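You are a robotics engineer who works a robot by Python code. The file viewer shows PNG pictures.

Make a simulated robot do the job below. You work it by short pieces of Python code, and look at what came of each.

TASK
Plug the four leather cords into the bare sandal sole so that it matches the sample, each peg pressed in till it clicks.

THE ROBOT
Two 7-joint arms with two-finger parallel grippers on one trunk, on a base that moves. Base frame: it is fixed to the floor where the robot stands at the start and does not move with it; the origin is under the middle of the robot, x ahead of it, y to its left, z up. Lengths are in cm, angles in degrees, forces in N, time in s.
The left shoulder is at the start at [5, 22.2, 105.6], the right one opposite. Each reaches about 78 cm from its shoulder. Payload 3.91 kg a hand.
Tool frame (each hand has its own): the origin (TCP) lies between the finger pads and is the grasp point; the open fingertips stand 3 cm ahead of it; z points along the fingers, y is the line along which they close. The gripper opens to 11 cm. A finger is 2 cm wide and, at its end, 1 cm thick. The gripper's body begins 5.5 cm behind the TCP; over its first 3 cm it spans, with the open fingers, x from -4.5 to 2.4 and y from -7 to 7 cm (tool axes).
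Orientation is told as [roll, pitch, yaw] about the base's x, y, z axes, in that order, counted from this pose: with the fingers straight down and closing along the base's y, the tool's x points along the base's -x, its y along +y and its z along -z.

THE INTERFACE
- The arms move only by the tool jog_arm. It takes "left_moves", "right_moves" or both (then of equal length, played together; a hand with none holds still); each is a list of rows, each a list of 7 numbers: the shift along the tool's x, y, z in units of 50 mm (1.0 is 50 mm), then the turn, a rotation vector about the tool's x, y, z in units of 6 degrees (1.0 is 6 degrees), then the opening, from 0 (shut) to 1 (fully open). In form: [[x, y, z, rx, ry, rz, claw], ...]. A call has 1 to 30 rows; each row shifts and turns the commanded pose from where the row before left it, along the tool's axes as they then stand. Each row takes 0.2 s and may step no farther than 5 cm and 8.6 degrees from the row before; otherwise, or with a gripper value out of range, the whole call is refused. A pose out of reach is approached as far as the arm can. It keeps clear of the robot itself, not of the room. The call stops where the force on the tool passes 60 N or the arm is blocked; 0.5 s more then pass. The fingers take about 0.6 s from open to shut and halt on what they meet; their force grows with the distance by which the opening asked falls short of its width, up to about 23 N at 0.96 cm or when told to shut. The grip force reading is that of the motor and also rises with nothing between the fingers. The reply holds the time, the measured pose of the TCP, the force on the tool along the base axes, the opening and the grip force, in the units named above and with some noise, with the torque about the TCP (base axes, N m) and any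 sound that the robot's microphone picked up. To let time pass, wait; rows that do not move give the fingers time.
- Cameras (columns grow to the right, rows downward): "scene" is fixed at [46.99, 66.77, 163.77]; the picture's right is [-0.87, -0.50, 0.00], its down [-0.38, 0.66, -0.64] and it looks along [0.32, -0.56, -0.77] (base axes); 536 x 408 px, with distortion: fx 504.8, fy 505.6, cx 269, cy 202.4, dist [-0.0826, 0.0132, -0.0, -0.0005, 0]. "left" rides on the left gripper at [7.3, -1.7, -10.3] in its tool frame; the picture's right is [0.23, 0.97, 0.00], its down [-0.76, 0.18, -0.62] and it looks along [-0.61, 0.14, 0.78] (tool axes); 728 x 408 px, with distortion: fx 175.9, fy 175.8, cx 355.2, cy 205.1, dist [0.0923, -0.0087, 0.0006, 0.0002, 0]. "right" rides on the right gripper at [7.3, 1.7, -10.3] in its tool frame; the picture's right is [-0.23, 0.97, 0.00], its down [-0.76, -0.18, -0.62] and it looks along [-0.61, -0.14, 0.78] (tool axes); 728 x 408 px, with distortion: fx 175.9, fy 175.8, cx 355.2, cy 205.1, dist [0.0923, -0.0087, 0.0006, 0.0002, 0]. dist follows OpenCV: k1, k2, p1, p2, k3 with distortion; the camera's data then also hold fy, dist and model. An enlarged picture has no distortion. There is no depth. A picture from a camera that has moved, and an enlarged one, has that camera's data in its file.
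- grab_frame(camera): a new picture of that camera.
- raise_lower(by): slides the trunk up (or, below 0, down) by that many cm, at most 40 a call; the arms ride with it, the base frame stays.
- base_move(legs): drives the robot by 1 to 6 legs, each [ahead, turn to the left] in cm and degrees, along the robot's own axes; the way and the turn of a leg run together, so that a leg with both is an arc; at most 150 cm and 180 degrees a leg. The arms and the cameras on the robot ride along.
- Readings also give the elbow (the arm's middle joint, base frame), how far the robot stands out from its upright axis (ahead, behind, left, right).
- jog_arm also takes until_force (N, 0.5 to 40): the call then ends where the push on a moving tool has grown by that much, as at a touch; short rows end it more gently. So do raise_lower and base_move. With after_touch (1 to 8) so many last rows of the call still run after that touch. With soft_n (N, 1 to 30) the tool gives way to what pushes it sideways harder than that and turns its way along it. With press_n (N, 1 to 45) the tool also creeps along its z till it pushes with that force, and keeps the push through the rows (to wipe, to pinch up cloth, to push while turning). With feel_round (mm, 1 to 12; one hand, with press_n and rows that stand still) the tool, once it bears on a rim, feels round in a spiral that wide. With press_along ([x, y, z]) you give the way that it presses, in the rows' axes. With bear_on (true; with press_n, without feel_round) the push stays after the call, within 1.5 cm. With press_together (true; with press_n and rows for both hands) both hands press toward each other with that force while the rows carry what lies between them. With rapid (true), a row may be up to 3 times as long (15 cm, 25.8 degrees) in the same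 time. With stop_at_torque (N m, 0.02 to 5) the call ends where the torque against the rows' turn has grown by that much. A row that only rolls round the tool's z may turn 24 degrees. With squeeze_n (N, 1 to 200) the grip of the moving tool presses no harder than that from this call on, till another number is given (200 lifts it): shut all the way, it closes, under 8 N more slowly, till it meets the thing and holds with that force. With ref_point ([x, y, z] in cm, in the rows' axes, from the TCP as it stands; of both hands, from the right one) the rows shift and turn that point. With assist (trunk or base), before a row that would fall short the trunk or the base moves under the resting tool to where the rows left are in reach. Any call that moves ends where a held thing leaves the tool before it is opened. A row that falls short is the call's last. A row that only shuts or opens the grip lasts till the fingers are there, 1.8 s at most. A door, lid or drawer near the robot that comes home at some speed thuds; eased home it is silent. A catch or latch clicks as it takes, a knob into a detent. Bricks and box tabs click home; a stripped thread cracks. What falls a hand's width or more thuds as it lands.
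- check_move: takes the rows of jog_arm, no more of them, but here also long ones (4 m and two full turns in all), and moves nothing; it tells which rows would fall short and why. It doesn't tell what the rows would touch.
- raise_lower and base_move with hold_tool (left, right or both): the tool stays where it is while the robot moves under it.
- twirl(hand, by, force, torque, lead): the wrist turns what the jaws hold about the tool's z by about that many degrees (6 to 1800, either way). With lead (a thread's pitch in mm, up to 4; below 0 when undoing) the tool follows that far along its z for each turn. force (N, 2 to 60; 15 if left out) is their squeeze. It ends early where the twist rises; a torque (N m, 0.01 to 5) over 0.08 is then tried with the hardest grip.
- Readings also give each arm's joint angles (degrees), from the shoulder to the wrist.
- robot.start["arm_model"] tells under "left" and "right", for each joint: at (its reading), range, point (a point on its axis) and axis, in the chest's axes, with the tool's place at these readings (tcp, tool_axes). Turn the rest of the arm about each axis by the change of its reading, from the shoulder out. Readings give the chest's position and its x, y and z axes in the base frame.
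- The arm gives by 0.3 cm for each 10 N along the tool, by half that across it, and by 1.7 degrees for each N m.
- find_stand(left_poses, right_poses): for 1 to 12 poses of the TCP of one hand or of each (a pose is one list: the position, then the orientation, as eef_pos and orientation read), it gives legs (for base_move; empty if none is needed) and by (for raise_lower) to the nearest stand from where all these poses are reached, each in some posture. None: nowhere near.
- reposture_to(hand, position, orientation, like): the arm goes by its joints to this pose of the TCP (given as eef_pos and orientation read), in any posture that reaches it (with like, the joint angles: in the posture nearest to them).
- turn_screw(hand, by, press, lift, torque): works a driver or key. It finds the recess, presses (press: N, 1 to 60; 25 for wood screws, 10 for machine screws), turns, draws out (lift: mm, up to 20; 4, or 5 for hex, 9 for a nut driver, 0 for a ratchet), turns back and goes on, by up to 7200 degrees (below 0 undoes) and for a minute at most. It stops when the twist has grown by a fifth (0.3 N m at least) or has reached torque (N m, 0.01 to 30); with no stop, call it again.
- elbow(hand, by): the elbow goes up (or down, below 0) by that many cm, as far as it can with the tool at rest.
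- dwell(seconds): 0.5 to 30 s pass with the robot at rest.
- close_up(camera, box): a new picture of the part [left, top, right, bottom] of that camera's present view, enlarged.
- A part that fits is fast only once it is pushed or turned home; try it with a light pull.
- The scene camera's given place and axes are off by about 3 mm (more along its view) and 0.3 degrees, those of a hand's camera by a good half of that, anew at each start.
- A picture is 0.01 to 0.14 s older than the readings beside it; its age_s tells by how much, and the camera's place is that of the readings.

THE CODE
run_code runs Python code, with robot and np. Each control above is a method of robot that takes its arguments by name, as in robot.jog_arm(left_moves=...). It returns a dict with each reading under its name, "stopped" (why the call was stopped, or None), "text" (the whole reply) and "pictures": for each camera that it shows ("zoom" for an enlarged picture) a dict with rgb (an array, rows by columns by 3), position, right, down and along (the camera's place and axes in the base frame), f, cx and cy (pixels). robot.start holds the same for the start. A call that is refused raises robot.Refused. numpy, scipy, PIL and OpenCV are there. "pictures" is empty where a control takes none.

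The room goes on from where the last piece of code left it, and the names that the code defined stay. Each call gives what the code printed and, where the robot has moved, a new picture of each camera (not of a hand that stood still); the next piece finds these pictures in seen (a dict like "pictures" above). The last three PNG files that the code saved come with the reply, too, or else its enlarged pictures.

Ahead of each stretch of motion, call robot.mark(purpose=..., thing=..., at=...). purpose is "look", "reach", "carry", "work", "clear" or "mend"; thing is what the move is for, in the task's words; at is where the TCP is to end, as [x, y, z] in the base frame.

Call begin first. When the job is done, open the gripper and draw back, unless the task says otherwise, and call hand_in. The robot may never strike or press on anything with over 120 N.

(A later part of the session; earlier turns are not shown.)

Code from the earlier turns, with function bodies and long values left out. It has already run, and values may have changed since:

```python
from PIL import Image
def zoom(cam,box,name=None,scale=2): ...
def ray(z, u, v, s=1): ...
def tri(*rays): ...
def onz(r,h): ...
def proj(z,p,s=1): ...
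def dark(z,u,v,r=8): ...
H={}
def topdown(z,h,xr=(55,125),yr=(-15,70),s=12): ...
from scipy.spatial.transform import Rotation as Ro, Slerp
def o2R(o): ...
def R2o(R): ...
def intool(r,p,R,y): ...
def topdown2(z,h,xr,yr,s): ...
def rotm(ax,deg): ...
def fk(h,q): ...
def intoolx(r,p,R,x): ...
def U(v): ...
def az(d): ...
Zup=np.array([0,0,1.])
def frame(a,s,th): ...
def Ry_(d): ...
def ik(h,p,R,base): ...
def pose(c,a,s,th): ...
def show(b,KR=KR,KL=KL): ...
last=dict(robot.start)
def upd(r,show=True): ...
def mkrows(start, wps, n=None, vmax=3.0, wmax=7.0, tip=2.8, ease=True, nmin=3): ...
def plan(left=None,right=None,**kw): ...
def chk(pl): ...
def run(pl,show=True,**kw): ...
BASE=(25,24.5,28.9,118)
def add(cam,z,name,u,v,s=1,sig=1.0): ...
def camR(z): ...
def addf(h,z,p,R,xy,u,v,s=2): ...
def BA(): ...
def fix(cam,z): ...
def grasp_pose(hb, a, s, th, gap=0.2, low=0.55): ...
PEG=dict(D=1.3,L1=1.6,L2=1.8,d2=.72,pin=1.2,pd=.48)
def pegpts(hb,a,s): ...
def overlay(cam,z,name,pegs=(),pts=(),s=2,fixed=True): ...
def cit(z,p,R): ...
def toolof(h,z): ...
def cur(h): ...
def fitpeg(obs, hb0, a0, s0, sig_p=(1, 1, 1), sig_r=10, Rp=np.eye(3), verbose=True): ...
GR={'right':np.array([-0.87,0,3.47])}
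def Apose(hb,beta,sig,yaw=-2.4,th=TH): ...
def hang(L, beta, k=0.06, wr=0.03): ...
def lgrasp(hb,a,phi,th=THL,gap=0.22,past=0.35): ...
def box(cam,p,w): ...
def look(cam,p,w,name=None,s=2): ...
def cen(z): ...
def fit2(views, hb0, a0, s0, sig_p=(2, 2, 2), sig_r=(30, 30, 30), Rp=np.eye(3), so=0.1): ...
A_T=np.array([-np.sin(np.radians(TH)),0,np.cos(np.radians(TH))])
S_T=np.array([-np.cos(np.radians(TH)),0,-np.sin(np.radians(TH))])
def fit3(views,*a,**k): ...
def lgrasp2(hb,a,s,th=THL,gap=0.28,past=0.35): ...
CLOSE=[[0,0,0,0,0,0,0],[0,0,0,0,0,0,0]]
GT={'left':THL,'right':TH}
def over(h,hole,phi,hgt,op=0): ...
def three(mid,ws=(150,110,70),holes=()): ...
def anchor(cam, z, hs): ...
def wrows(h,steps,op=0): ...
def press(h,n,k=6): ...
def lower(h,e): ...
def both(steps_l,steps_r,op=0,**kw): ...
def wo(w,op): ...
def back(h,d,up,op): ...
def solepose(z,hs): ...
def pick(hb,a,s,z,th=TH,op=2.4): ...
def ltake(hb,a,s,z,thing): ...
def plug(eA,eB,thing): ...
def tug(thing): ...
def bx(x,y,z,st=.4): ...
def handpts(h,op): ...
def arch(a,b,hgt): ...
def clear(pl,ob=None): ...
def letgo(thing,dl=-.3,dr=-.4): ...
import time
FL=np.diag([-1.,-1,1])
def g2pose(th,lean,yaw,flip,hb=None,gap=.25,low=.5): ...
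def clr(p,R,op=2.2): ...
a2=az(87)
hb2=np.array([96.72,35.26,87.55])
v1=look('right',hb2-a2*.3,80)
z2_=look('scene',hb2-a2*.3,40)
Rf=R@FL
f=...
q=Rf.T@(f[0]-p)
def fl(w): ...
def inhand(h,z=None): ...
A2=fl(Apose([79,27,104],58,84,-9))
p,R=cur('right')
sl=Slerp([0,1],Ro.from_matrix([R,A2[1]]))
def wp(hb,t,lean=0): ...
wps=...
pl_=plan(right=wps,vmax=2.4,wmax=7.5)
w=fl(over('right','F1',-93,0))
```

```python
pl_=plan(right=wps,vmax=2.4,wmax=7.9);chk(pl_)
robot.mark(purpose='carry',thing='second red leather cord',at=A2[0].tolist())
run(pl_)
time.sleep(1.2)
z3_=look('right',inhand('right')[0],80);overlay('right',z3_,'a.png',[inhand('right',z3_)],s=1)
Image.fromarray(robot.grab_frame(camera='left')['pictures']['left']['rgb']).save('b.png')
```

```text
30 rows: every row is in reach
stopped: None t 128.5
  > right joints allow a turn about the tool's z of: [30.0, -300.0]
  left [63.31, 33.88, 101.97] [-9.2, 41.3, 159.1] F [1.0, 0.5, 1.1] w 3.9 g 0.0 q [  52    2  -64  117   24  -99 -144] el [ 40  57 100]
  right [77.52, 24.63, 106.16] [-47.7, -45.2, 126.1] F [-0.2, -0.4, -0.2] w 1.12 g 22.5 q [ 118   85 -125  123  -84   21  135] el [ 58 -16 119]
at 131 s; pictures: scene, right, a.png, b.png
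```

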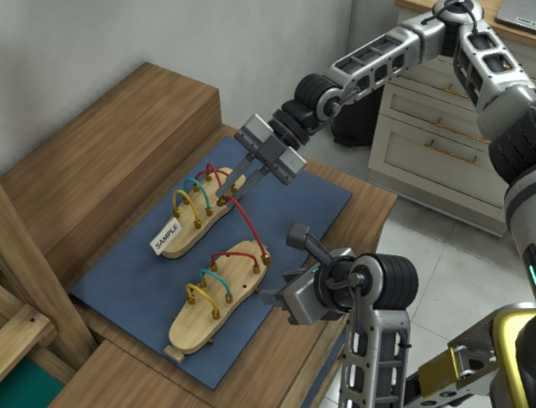

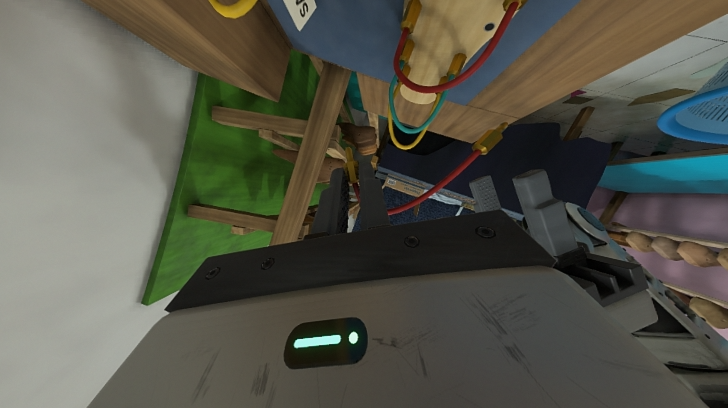

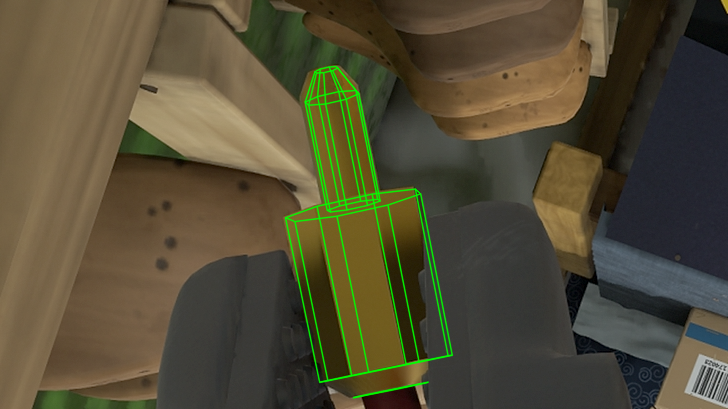

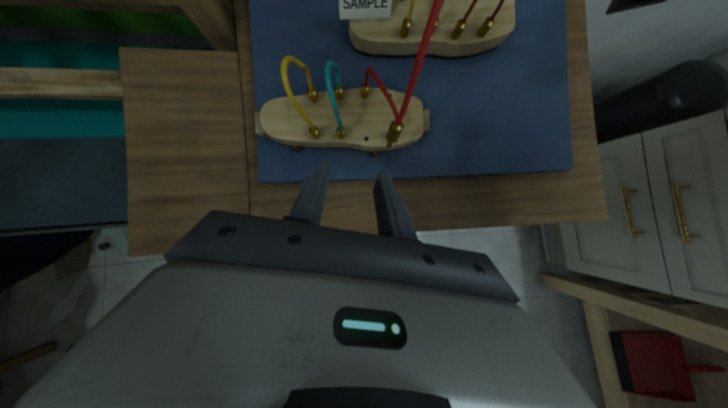

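```python
pB,e=tri(ray(fix('right',seen['right']),489,140),ray(fix('scene',seen['scene']),266,259));print(pB,e)
b0=look('left',pB,70)
b1=look('right',pB,90,'a.png');b2=look('scene',pB,50,'b.png');b3=look('left',pB,75,'c.png')
```

```text
[69.43 29.11 98.12] [0.07 0.07]
at 131 s; pictures: a.png, b.png, c.png
```

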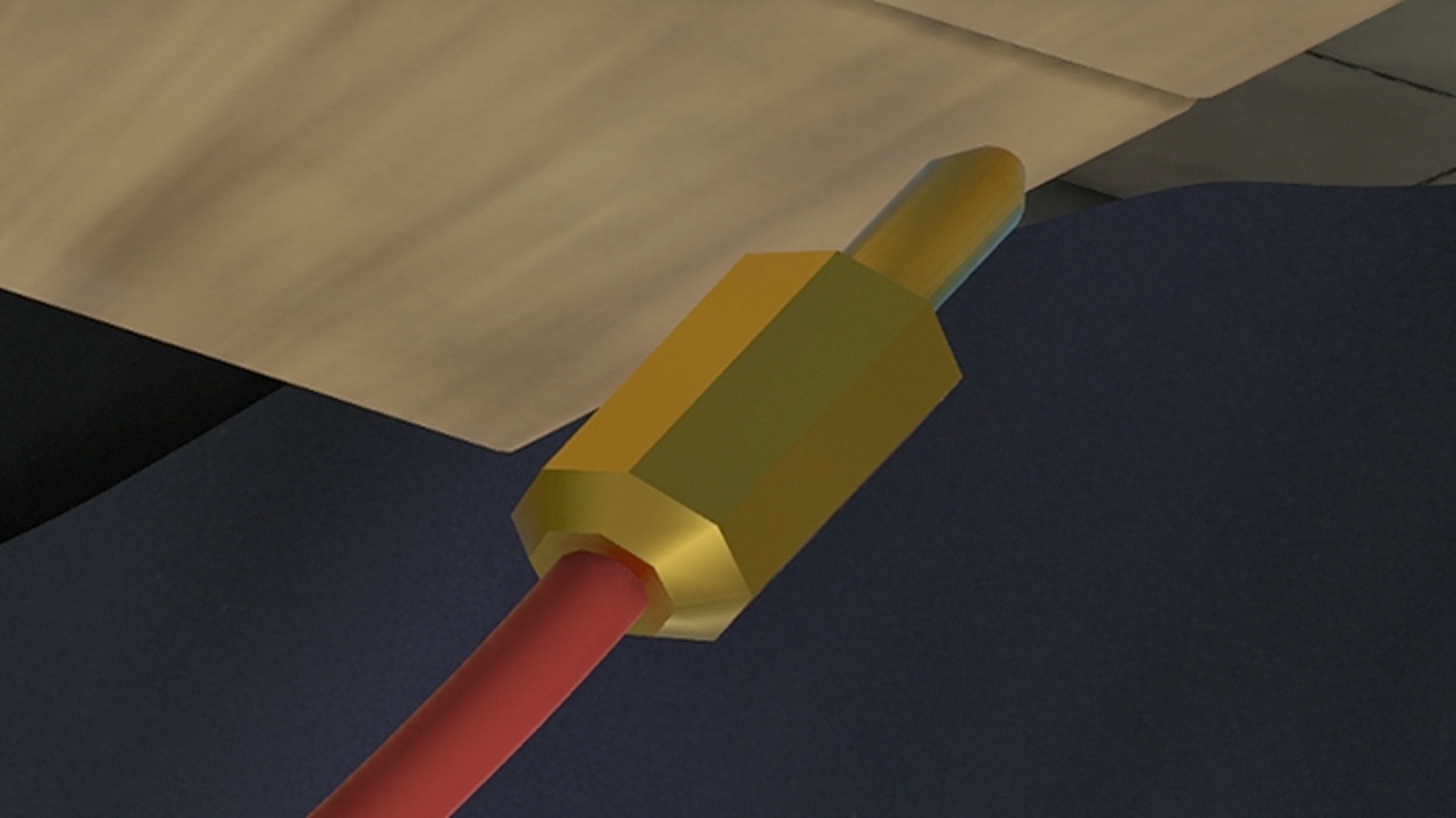

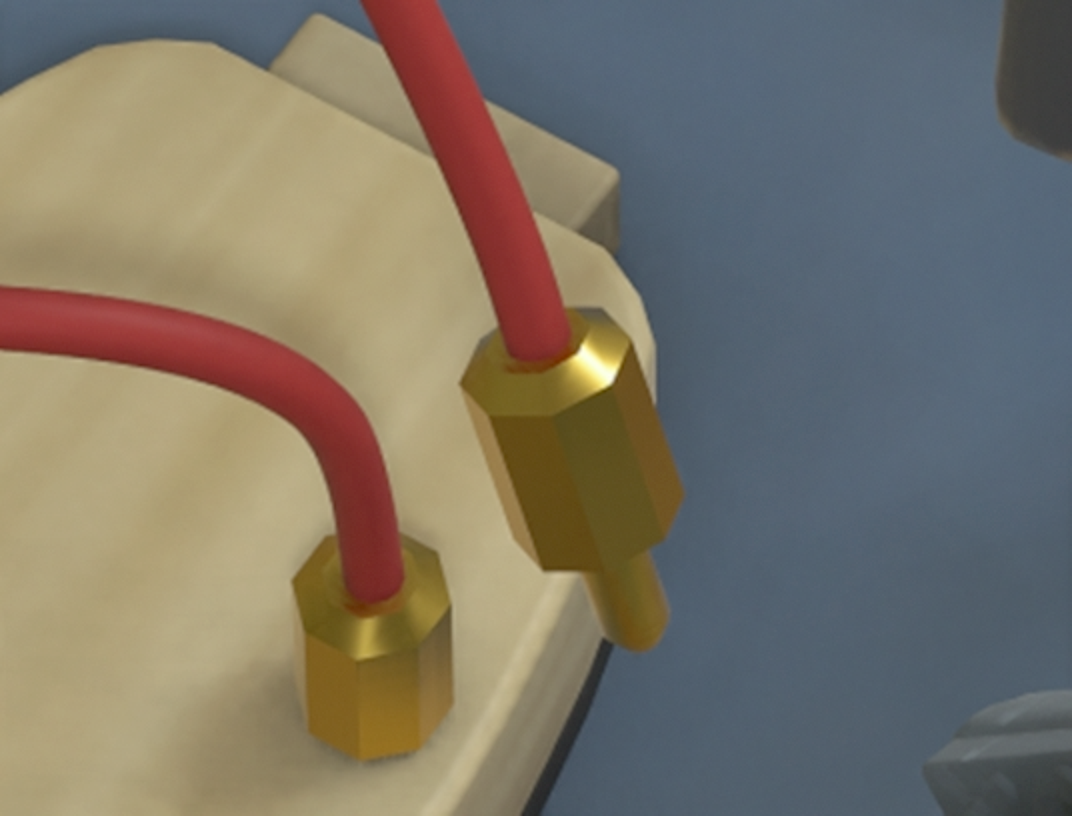

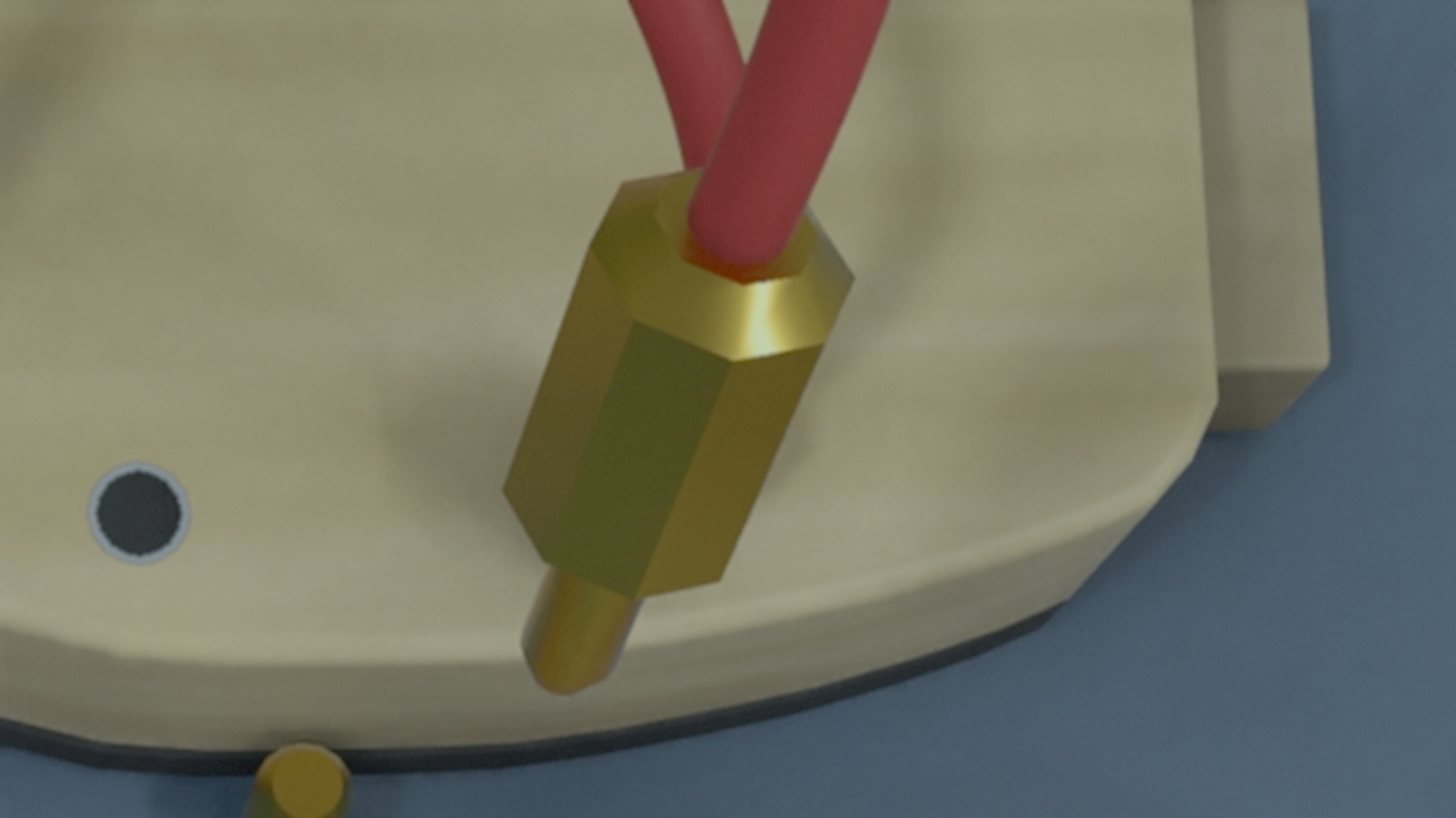

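```python
hb,a,s=fit3([(fix('left',b3),{(4,0):(636,319),(4,7):(733,361),(4,1):(590,247),(4,6):(824,344),(4,5):(855,278),(4,2):(622,182),(3,0):(544,560),(3,7):(636,599),(3,6):(721,580),(3,1):(503,490)}),
 (fix('scene',b2),{(4,1):(490,417),(4,0):(554,416),(4,7):(612,385),(4,6):(631,340),(4,2):(460,384),(4,5):(603,308),(3,1):(543,571),(3,7):(665,539),(3,6):(684,494)}),
 (fix('right',b1),{(4,6):(751,595),(4,5):(719,525),(4,4):(629,471),(4,3):(545,468),(4,2):(511,516),(3,3):(745,255),(3,4):(837,250),(3,6):(962,376)})],pB-Zup,-Zup,az(155))
b4=look('left',pB,75);overlay('left',b4,'a.png',[(hb,a,s)],s=1)
pb,Rb=lgrasp2(hb,a,s)
for ph in (160,170):
    rows=mkrows((*cur('left'),4),[(pb-3*Rb[:,2],Rb,3.4),(pb,Rb,2.8),wo(over('left','N2',ph,2),1.1),wo(over('left','N2',ph,0),2.0)],vmax=2,wmax=7);chk({'left_moves':rows});clear({'left_moves':rows})
```

```text
(0, 0) fit rms px 0.9 max 2.2 offs [-0.07 -0.02 -0.03 -0.13 -0.09 -0.06] | hb [69.23 29.44 97.63] a [-0.37  0.12 -0.92] s az 148
11 rows: every row is in reach
left {'mine': (0.5, 'finger', 10), 'sole': (0.2, 'finger', 10)}
12 rows: every row is in reach
left {'mine': (0.8, 'finger', 8), 'sole': (0.2, 'finger', 11)}
at 131 s; pictures: scene, a.png
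```

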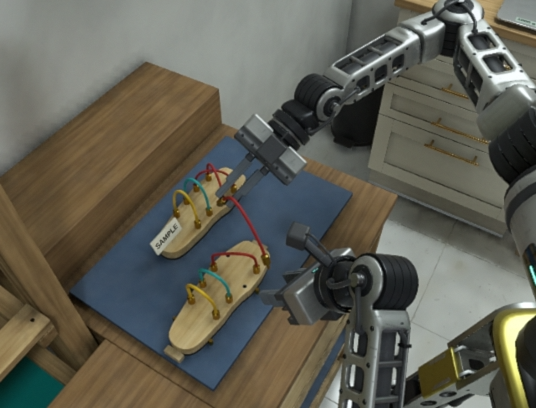

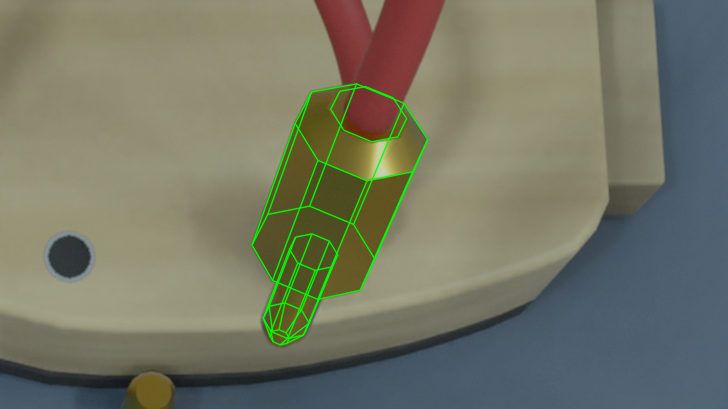

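```python
s_=rotm(a,-42)@s;print(np.degrees(np.arctan2(s_[1],s_[0]))%360)
pb,Rb=lgrasp2(hb,a,s_);print(R2o(Rb))
rows=mkrows((*cur('left'),4),[(pb-3*Rb[:,2],Rb,3.4),(pb,Rb,2.8),wo(over('left','N2',170,2),1.1)],vmax=2,wmax=7);t=robot.check_move(left_moves=rows)['text'];print(t)
if 'every row' in t:
    ltake(hb,a,s_,b4,'free peg of the second red cord')
    c1=look('left',hb+Zup,70);overlay('left',c1,'a.png',[inhand('left',c1)])
    c2=look('right',hb+Zup*.3,90);overlay('right',c2,'b.png',[inhand('left',c1)],s=1)
```

```text
193.26137706506037
[-15.27  44.05 178.59]
every row is in reach
every row is in reach
stopped: None t 134.1
  > left joints allow a turn about the tool's z of: [90.0, -20.0]
  left [68.29, 28.59, 100.37] [-15.1, 43.8, 178.3] F [0.2, -0.5, -0.4] w 1.08 g 23.2 q [  55  -17  -74   92    7 -105 -125] el [ 44  48 103]
  right [77.53, 24.63, 106.19] [-47.8, -45.2, 126.2] F [-0.1, -0.1, 0.4] w 1.12 g 23.1 q [ 118   85 -125  123  -84   21  135] el [ 58 -16 119]
at 134 s; pictures: scene, left, a.png, b.png
```

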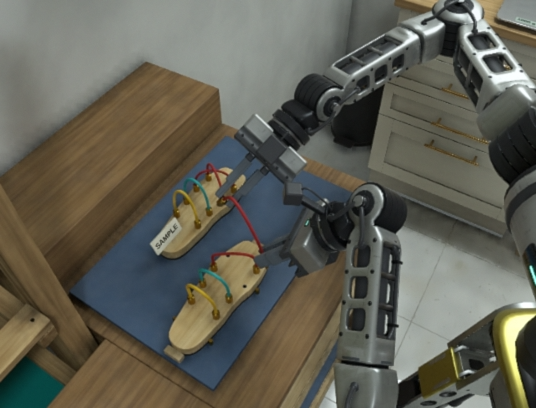

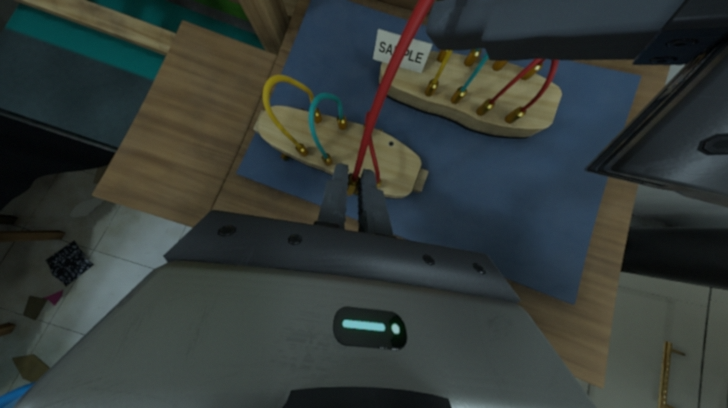

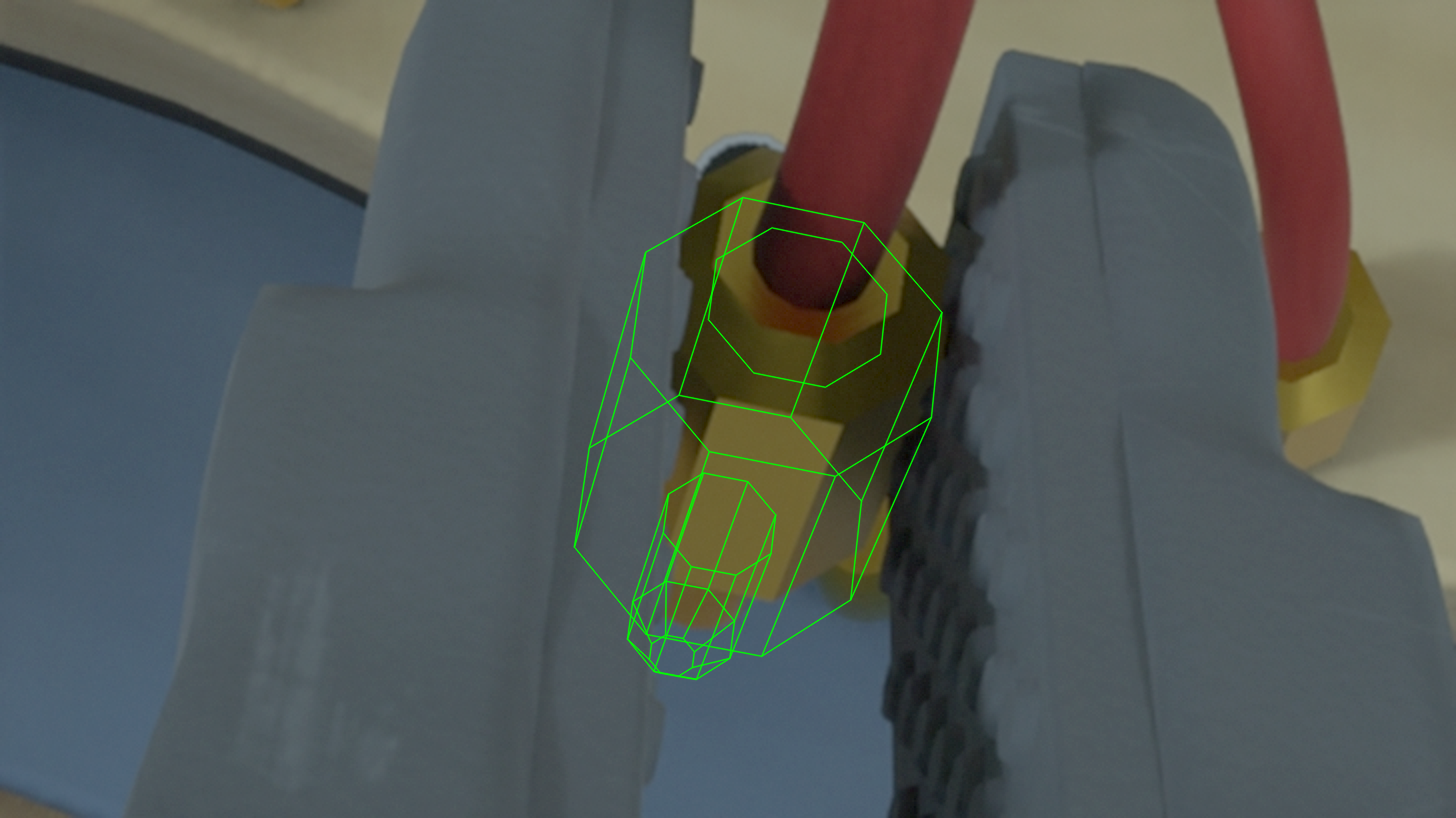

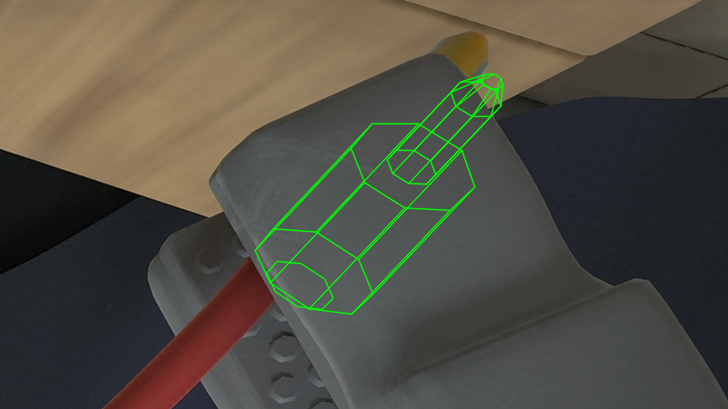

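```python
GR['left']=np.array([-1.28,0.04,2.92])
pl_=plan(right=[fl(over('right','F1',-93,6)),fl(over('right','F1',-93,1.9))],left=[(lambda w:(w[0]+[-1.5,.2,0],w[1],0))(over('left','N2',173,4)),over('left','N2',170,1.9)],vmax=1.3,wmax=4);chk(pl_);clear(pl_)
robot.mark(purpose='carry',thing='second red leather cord',at=over('right','F1',-93,1.9)[0].tolist())
if 'every row' in robot.check_move(**pl_)['text']:
    run(pl_)
    mid=(H['F1']+H['N2'])/2+Zup*1.3
    zr_,zl_,zs_=three(mid,(120,135,75),holes=['F1','N2'])
```

```text
14 rows: every row is in reach
left {'mine': (1.5, 'finger', 13), 'sole': (2.1, 'finger', 13)}
right {'mine': (1.7, 'finger', 10), 'sample': (2.9, 'body', 13), 'sole': (2.1, 'finger', 13)}
hands 3.9948916374113073
stopped: None t 137.4
  > left joints allow a turn about the tool's z of: [140.0, -80.0]
  > right joints allow a turn about the tool's z of: [100.0, -290.0]
  left [70.7, 31.29, 93.98] [0.2, 64.9, 170.9] F [-1.4, 1.2, 0.0] w 1.08 g 22.8 q [  47    5  -80  101   -4  -60 -121] el [37 58 98]
  right [78.13, 24.64, 94.45] [0.1, -60.0, 86.6] F [0.5, 0.4, -0.1] w 1.12 g 23.3 q [  88   75 -115  102  -22   26   92] el [ 62 -13 117]
at 137 s; pictures: scene, right, left, a.png, b.png, c.png
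```

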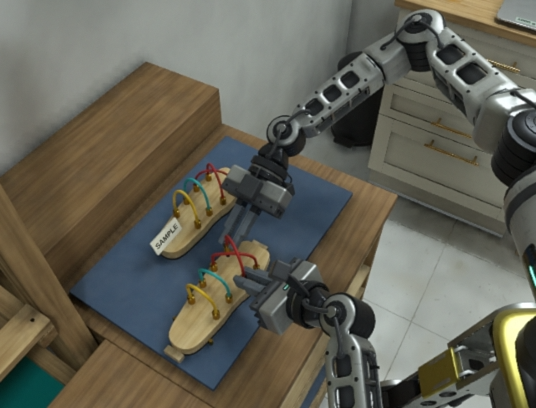

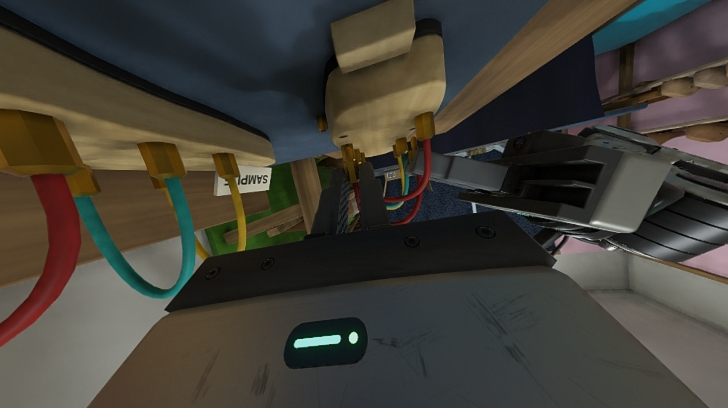

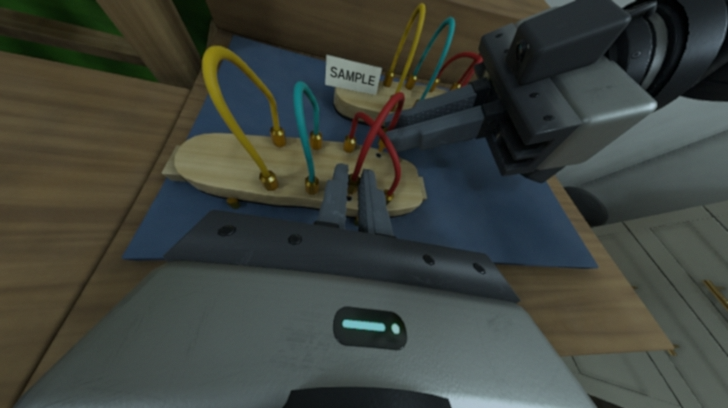

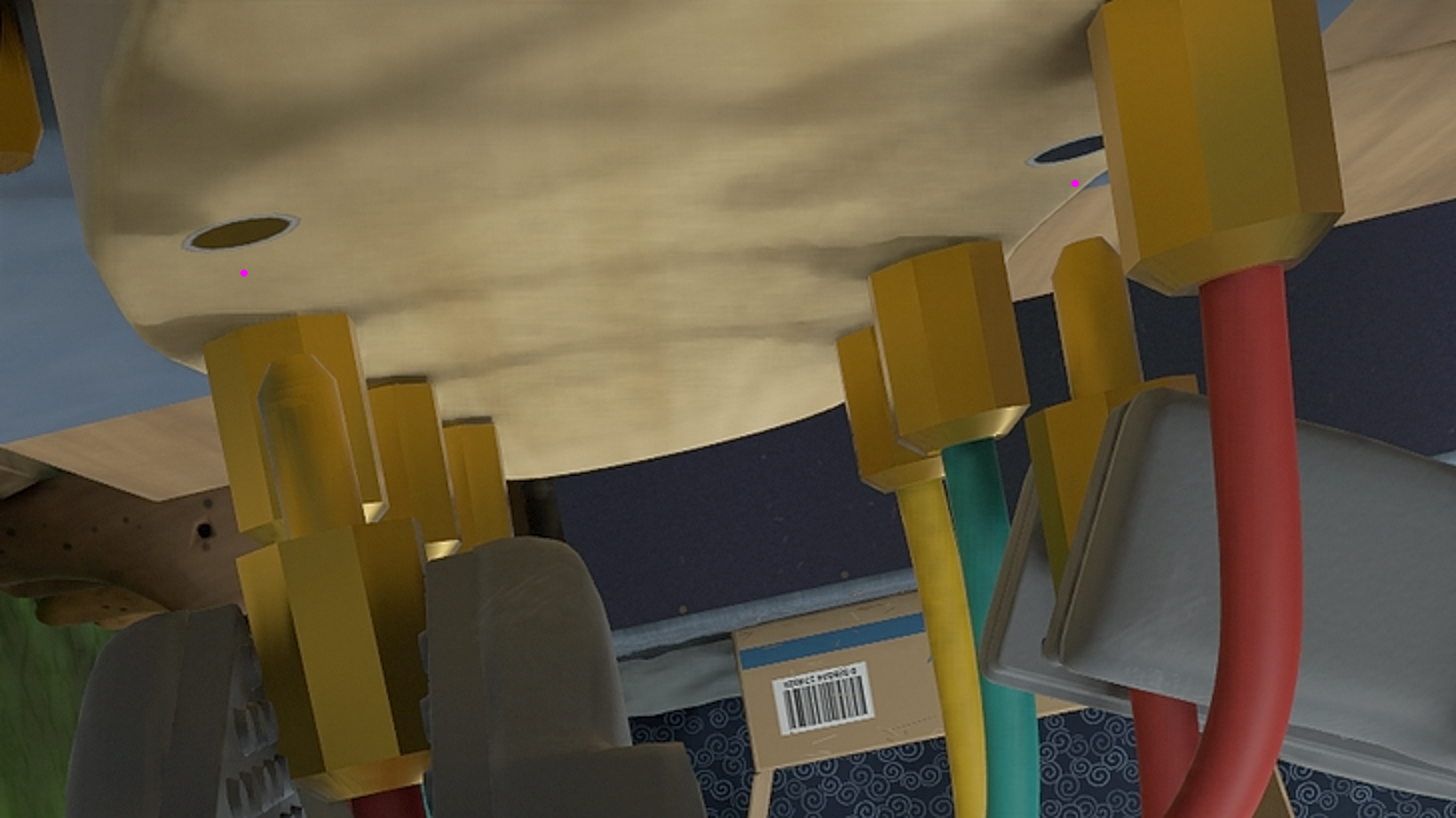

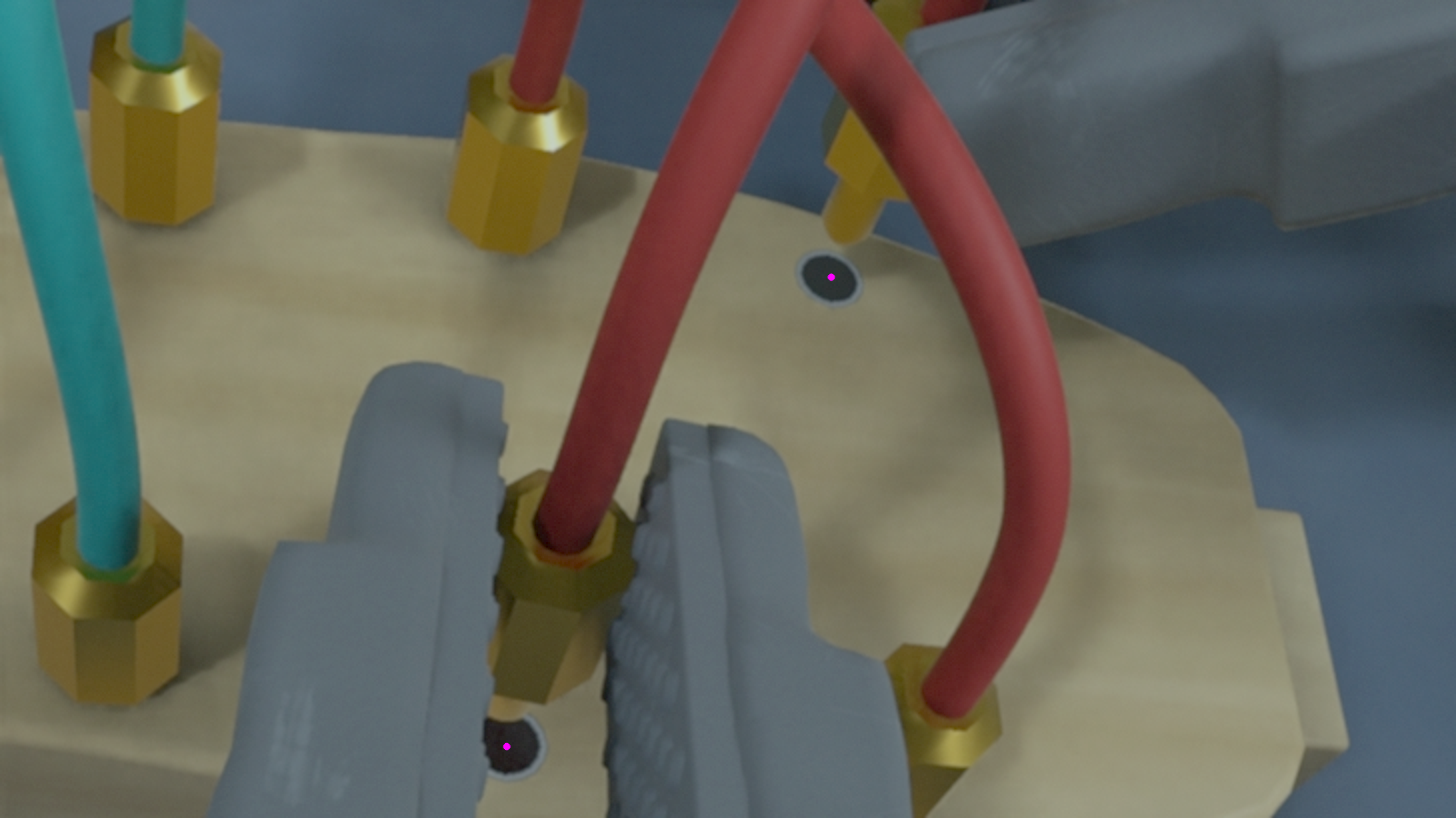

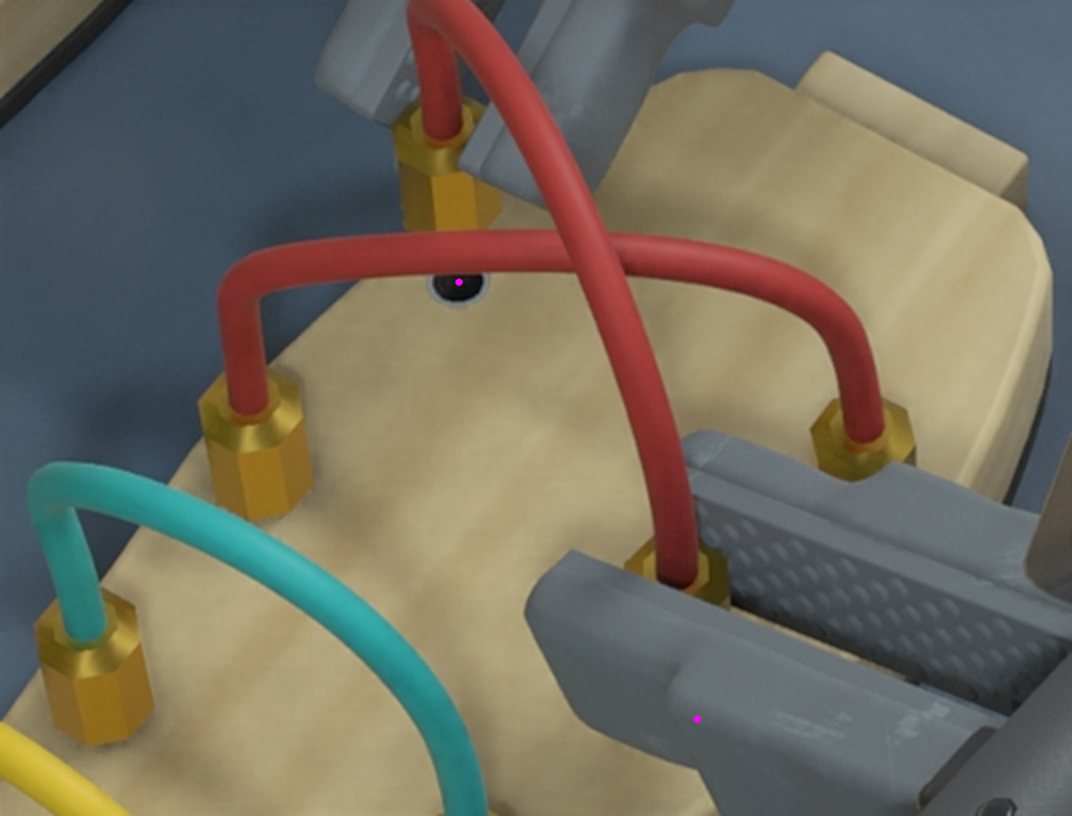

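```python
ar=anchor('right',zr_,{'F1':(241,232),'N2':(1077,150)});al=anchor('left',zl_,{'F1':(829,278),'N2':(508,745)});as_=anchor('scene',zs_,{'F1':(458,282)})
gA=inhand('right',zr_);gB=inhand('left',zl_)
fA=fit2([(ar,{(3,7):(277,543),(3,0):(350,525),(3,6):(236,560),(3,1):(412,517),(4,7):(325,771),(4,0):(400,755),'tip':(291,357)}),
 (as_,{(4,4):(397,162),(4,3):(431,177),(4,5):(391,128)}),(al,{(3,3):(825,160),(3,2):(858,192),'tip':(846,236)})],*gA,so=.03,sig_r=(3,3,3))
fB=fit2([(al,{(4,0):(516,600),(4,7):(581,612),(3,0):(487,693),(3,7):(547,704),(3,6):(592,675),(4,3):(540,469)}),
 (ar,{'tip':(1084,240)}),(as_,{'top':(677,570)})],*gB,so=.03,sig_r=(2,2,2))
eA=fA[0]+fA[1]*PEG['pin']-H['F1'];eB=fB[0]+fB[1]*PEG['pin']-H['N2'];print(eA,eB)
p,R=toolof('left',zl_);q=R.T@(fB[0]-(al['position']-fix('left',zl_)['position'])-p);print(q,'gap',(q-[-1,0,2.95])@[-np.sin(np.radians(65)),0,np.cos(np.radians(65))])
overlay('right',ar,'a.png',[fA,fB],fixed=False);overlay('left',al,'b.png',[fA,fB],fixed=False)
```

```text
right shift [0.05 0.05 0.23] [ 0.  1. -0. -1.]
left shift [-0.04  0.02  0.07] [ 1. -0. -1.  0.]
scene shift [-0.   -0.01  0.  ] [ 0. -0.]
fit rms px 1.3 max 3.6 offs [-0.02 -0.01 -0.01  0.    0.01 -0.  ] | hb [78.47 27.24 91.76] a [ 0.01 -0.01 -1.  ] s az -92
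fit rms px 1.3 max 2.1 offs [-0.01 -0.   -0.   -0.   -0.    0.  ] | hb [72.76 31.09 91.62] a [ 0.02 -0.02 -1.  ] s az 169
[-0.12  0.18  0.81] [0.06 0.16 0.66]
[-1.26  0.04  2.99] gap 0.25599223480600924
at 137 s; pictures: a.png, b.png
```

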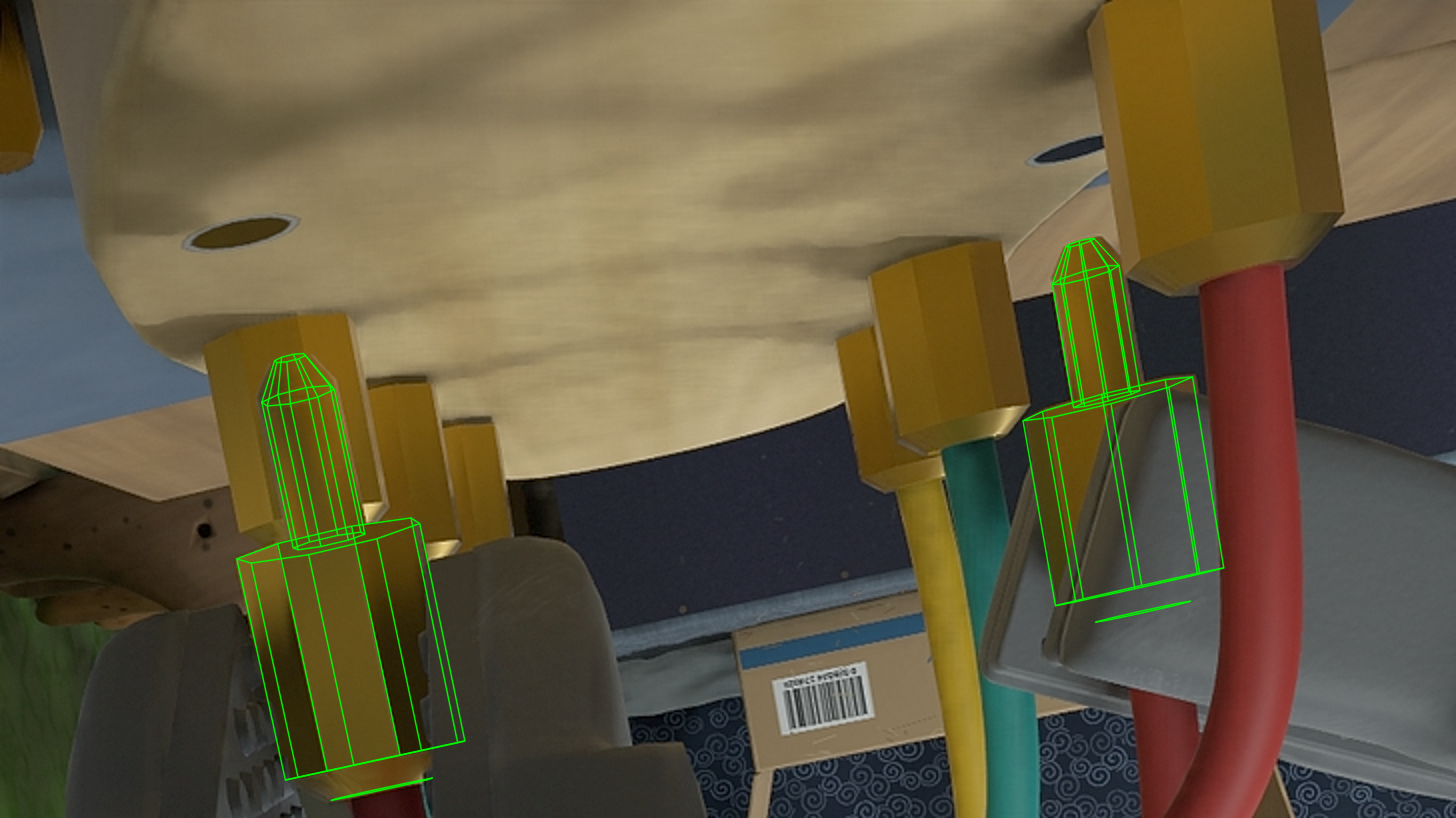

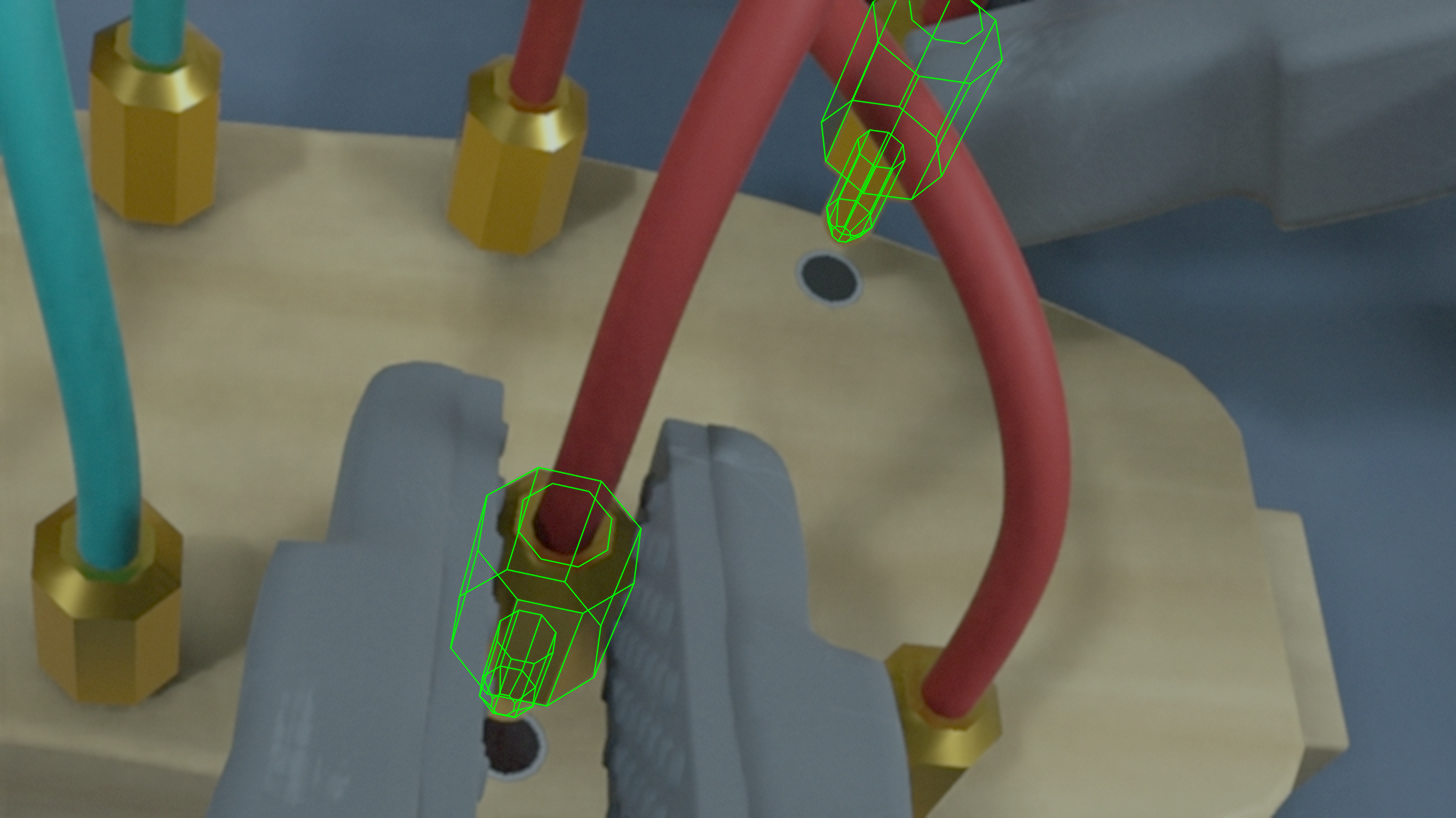

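```python
print(plug(eA,eB,'pegs of the second red cord'))
z_=look('scene',mid,75);overlay('scene',z_,'c.png',[(H['F1'],-Zup,az(-93)),(H['N2'],-Zup,az(170))],s=2)
zr2_=look('right',mid,130,'a.png')
```

```text
stopped: None t 139.4
  > left joints allow a turn about the tool's z of: [140.0, -70.0]
  > right joints allow a turn about the tool's z of: [110.0, -280.0]
  left [70.72, 31.1, 92.76] [0.3, 65.4, 170.4] F [0.7, 0.1, 3.4] w 1.08 g 23.4 q [  46    5  -81   99   -6  -58 -120] el [37 58 97]
  right [78.45, 24.4, 93.02] [0.1, -60.3, 86.6] F [0.5, 1.5, 3.3] w 1.12 g 23.1 q [  84   74 -113  100  -19   26   87] el [ 62 -12 116]
pin depth {'right': np.float64(0.607410601715145), 'left': np.float64(0.6061686446563499)}
stopped: None t 141.3
  > right joints allow a turn about the tool's z of: [120.0, -280.0]
  > heard: snap
  left [70.71, 31.1, 92.76] [0.2, 65.6, 170.4] F [2.1, 0.9, 2.5] w 1.08 g 23.2 q [  46    5  -81   99   -6  -57 -119] el [37 57 97]
  right [78.4, 24.37, 92.3] [-0.6, -61.4, 87.3] F [-1.6, -1.4, 18.2] w 1.12 g 23.6 q [  80   74 -110   99  -15   26   82] el [ 63 -13 116]
right depth 1.362561043507739
stopped: None t 143.1
  > left joints allow a turn about the tool's z of: [140.0, -80.0]
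  > heard: snap
  left [70.63, 31.18, 91.89] [-0.1, 67.0, 170.2] F [1.1, 2.6, 20.8] w 1.08 g 23.2 q [  45    6  -82   98  -10  -55 -118] el [37 57 97]
  right [78.39, 24.38, 92.29] [-1.0, -61.3, 87.6] F [0.7, -0.5, 17.0] w 1.12 g 22.8 q [  80   73 -110   99  -15   26   82] el [ 62 -12 115]
left depth 1.4035988268406072
True
at 143 s; pictures: scene, right, left, c.png, a.png
```

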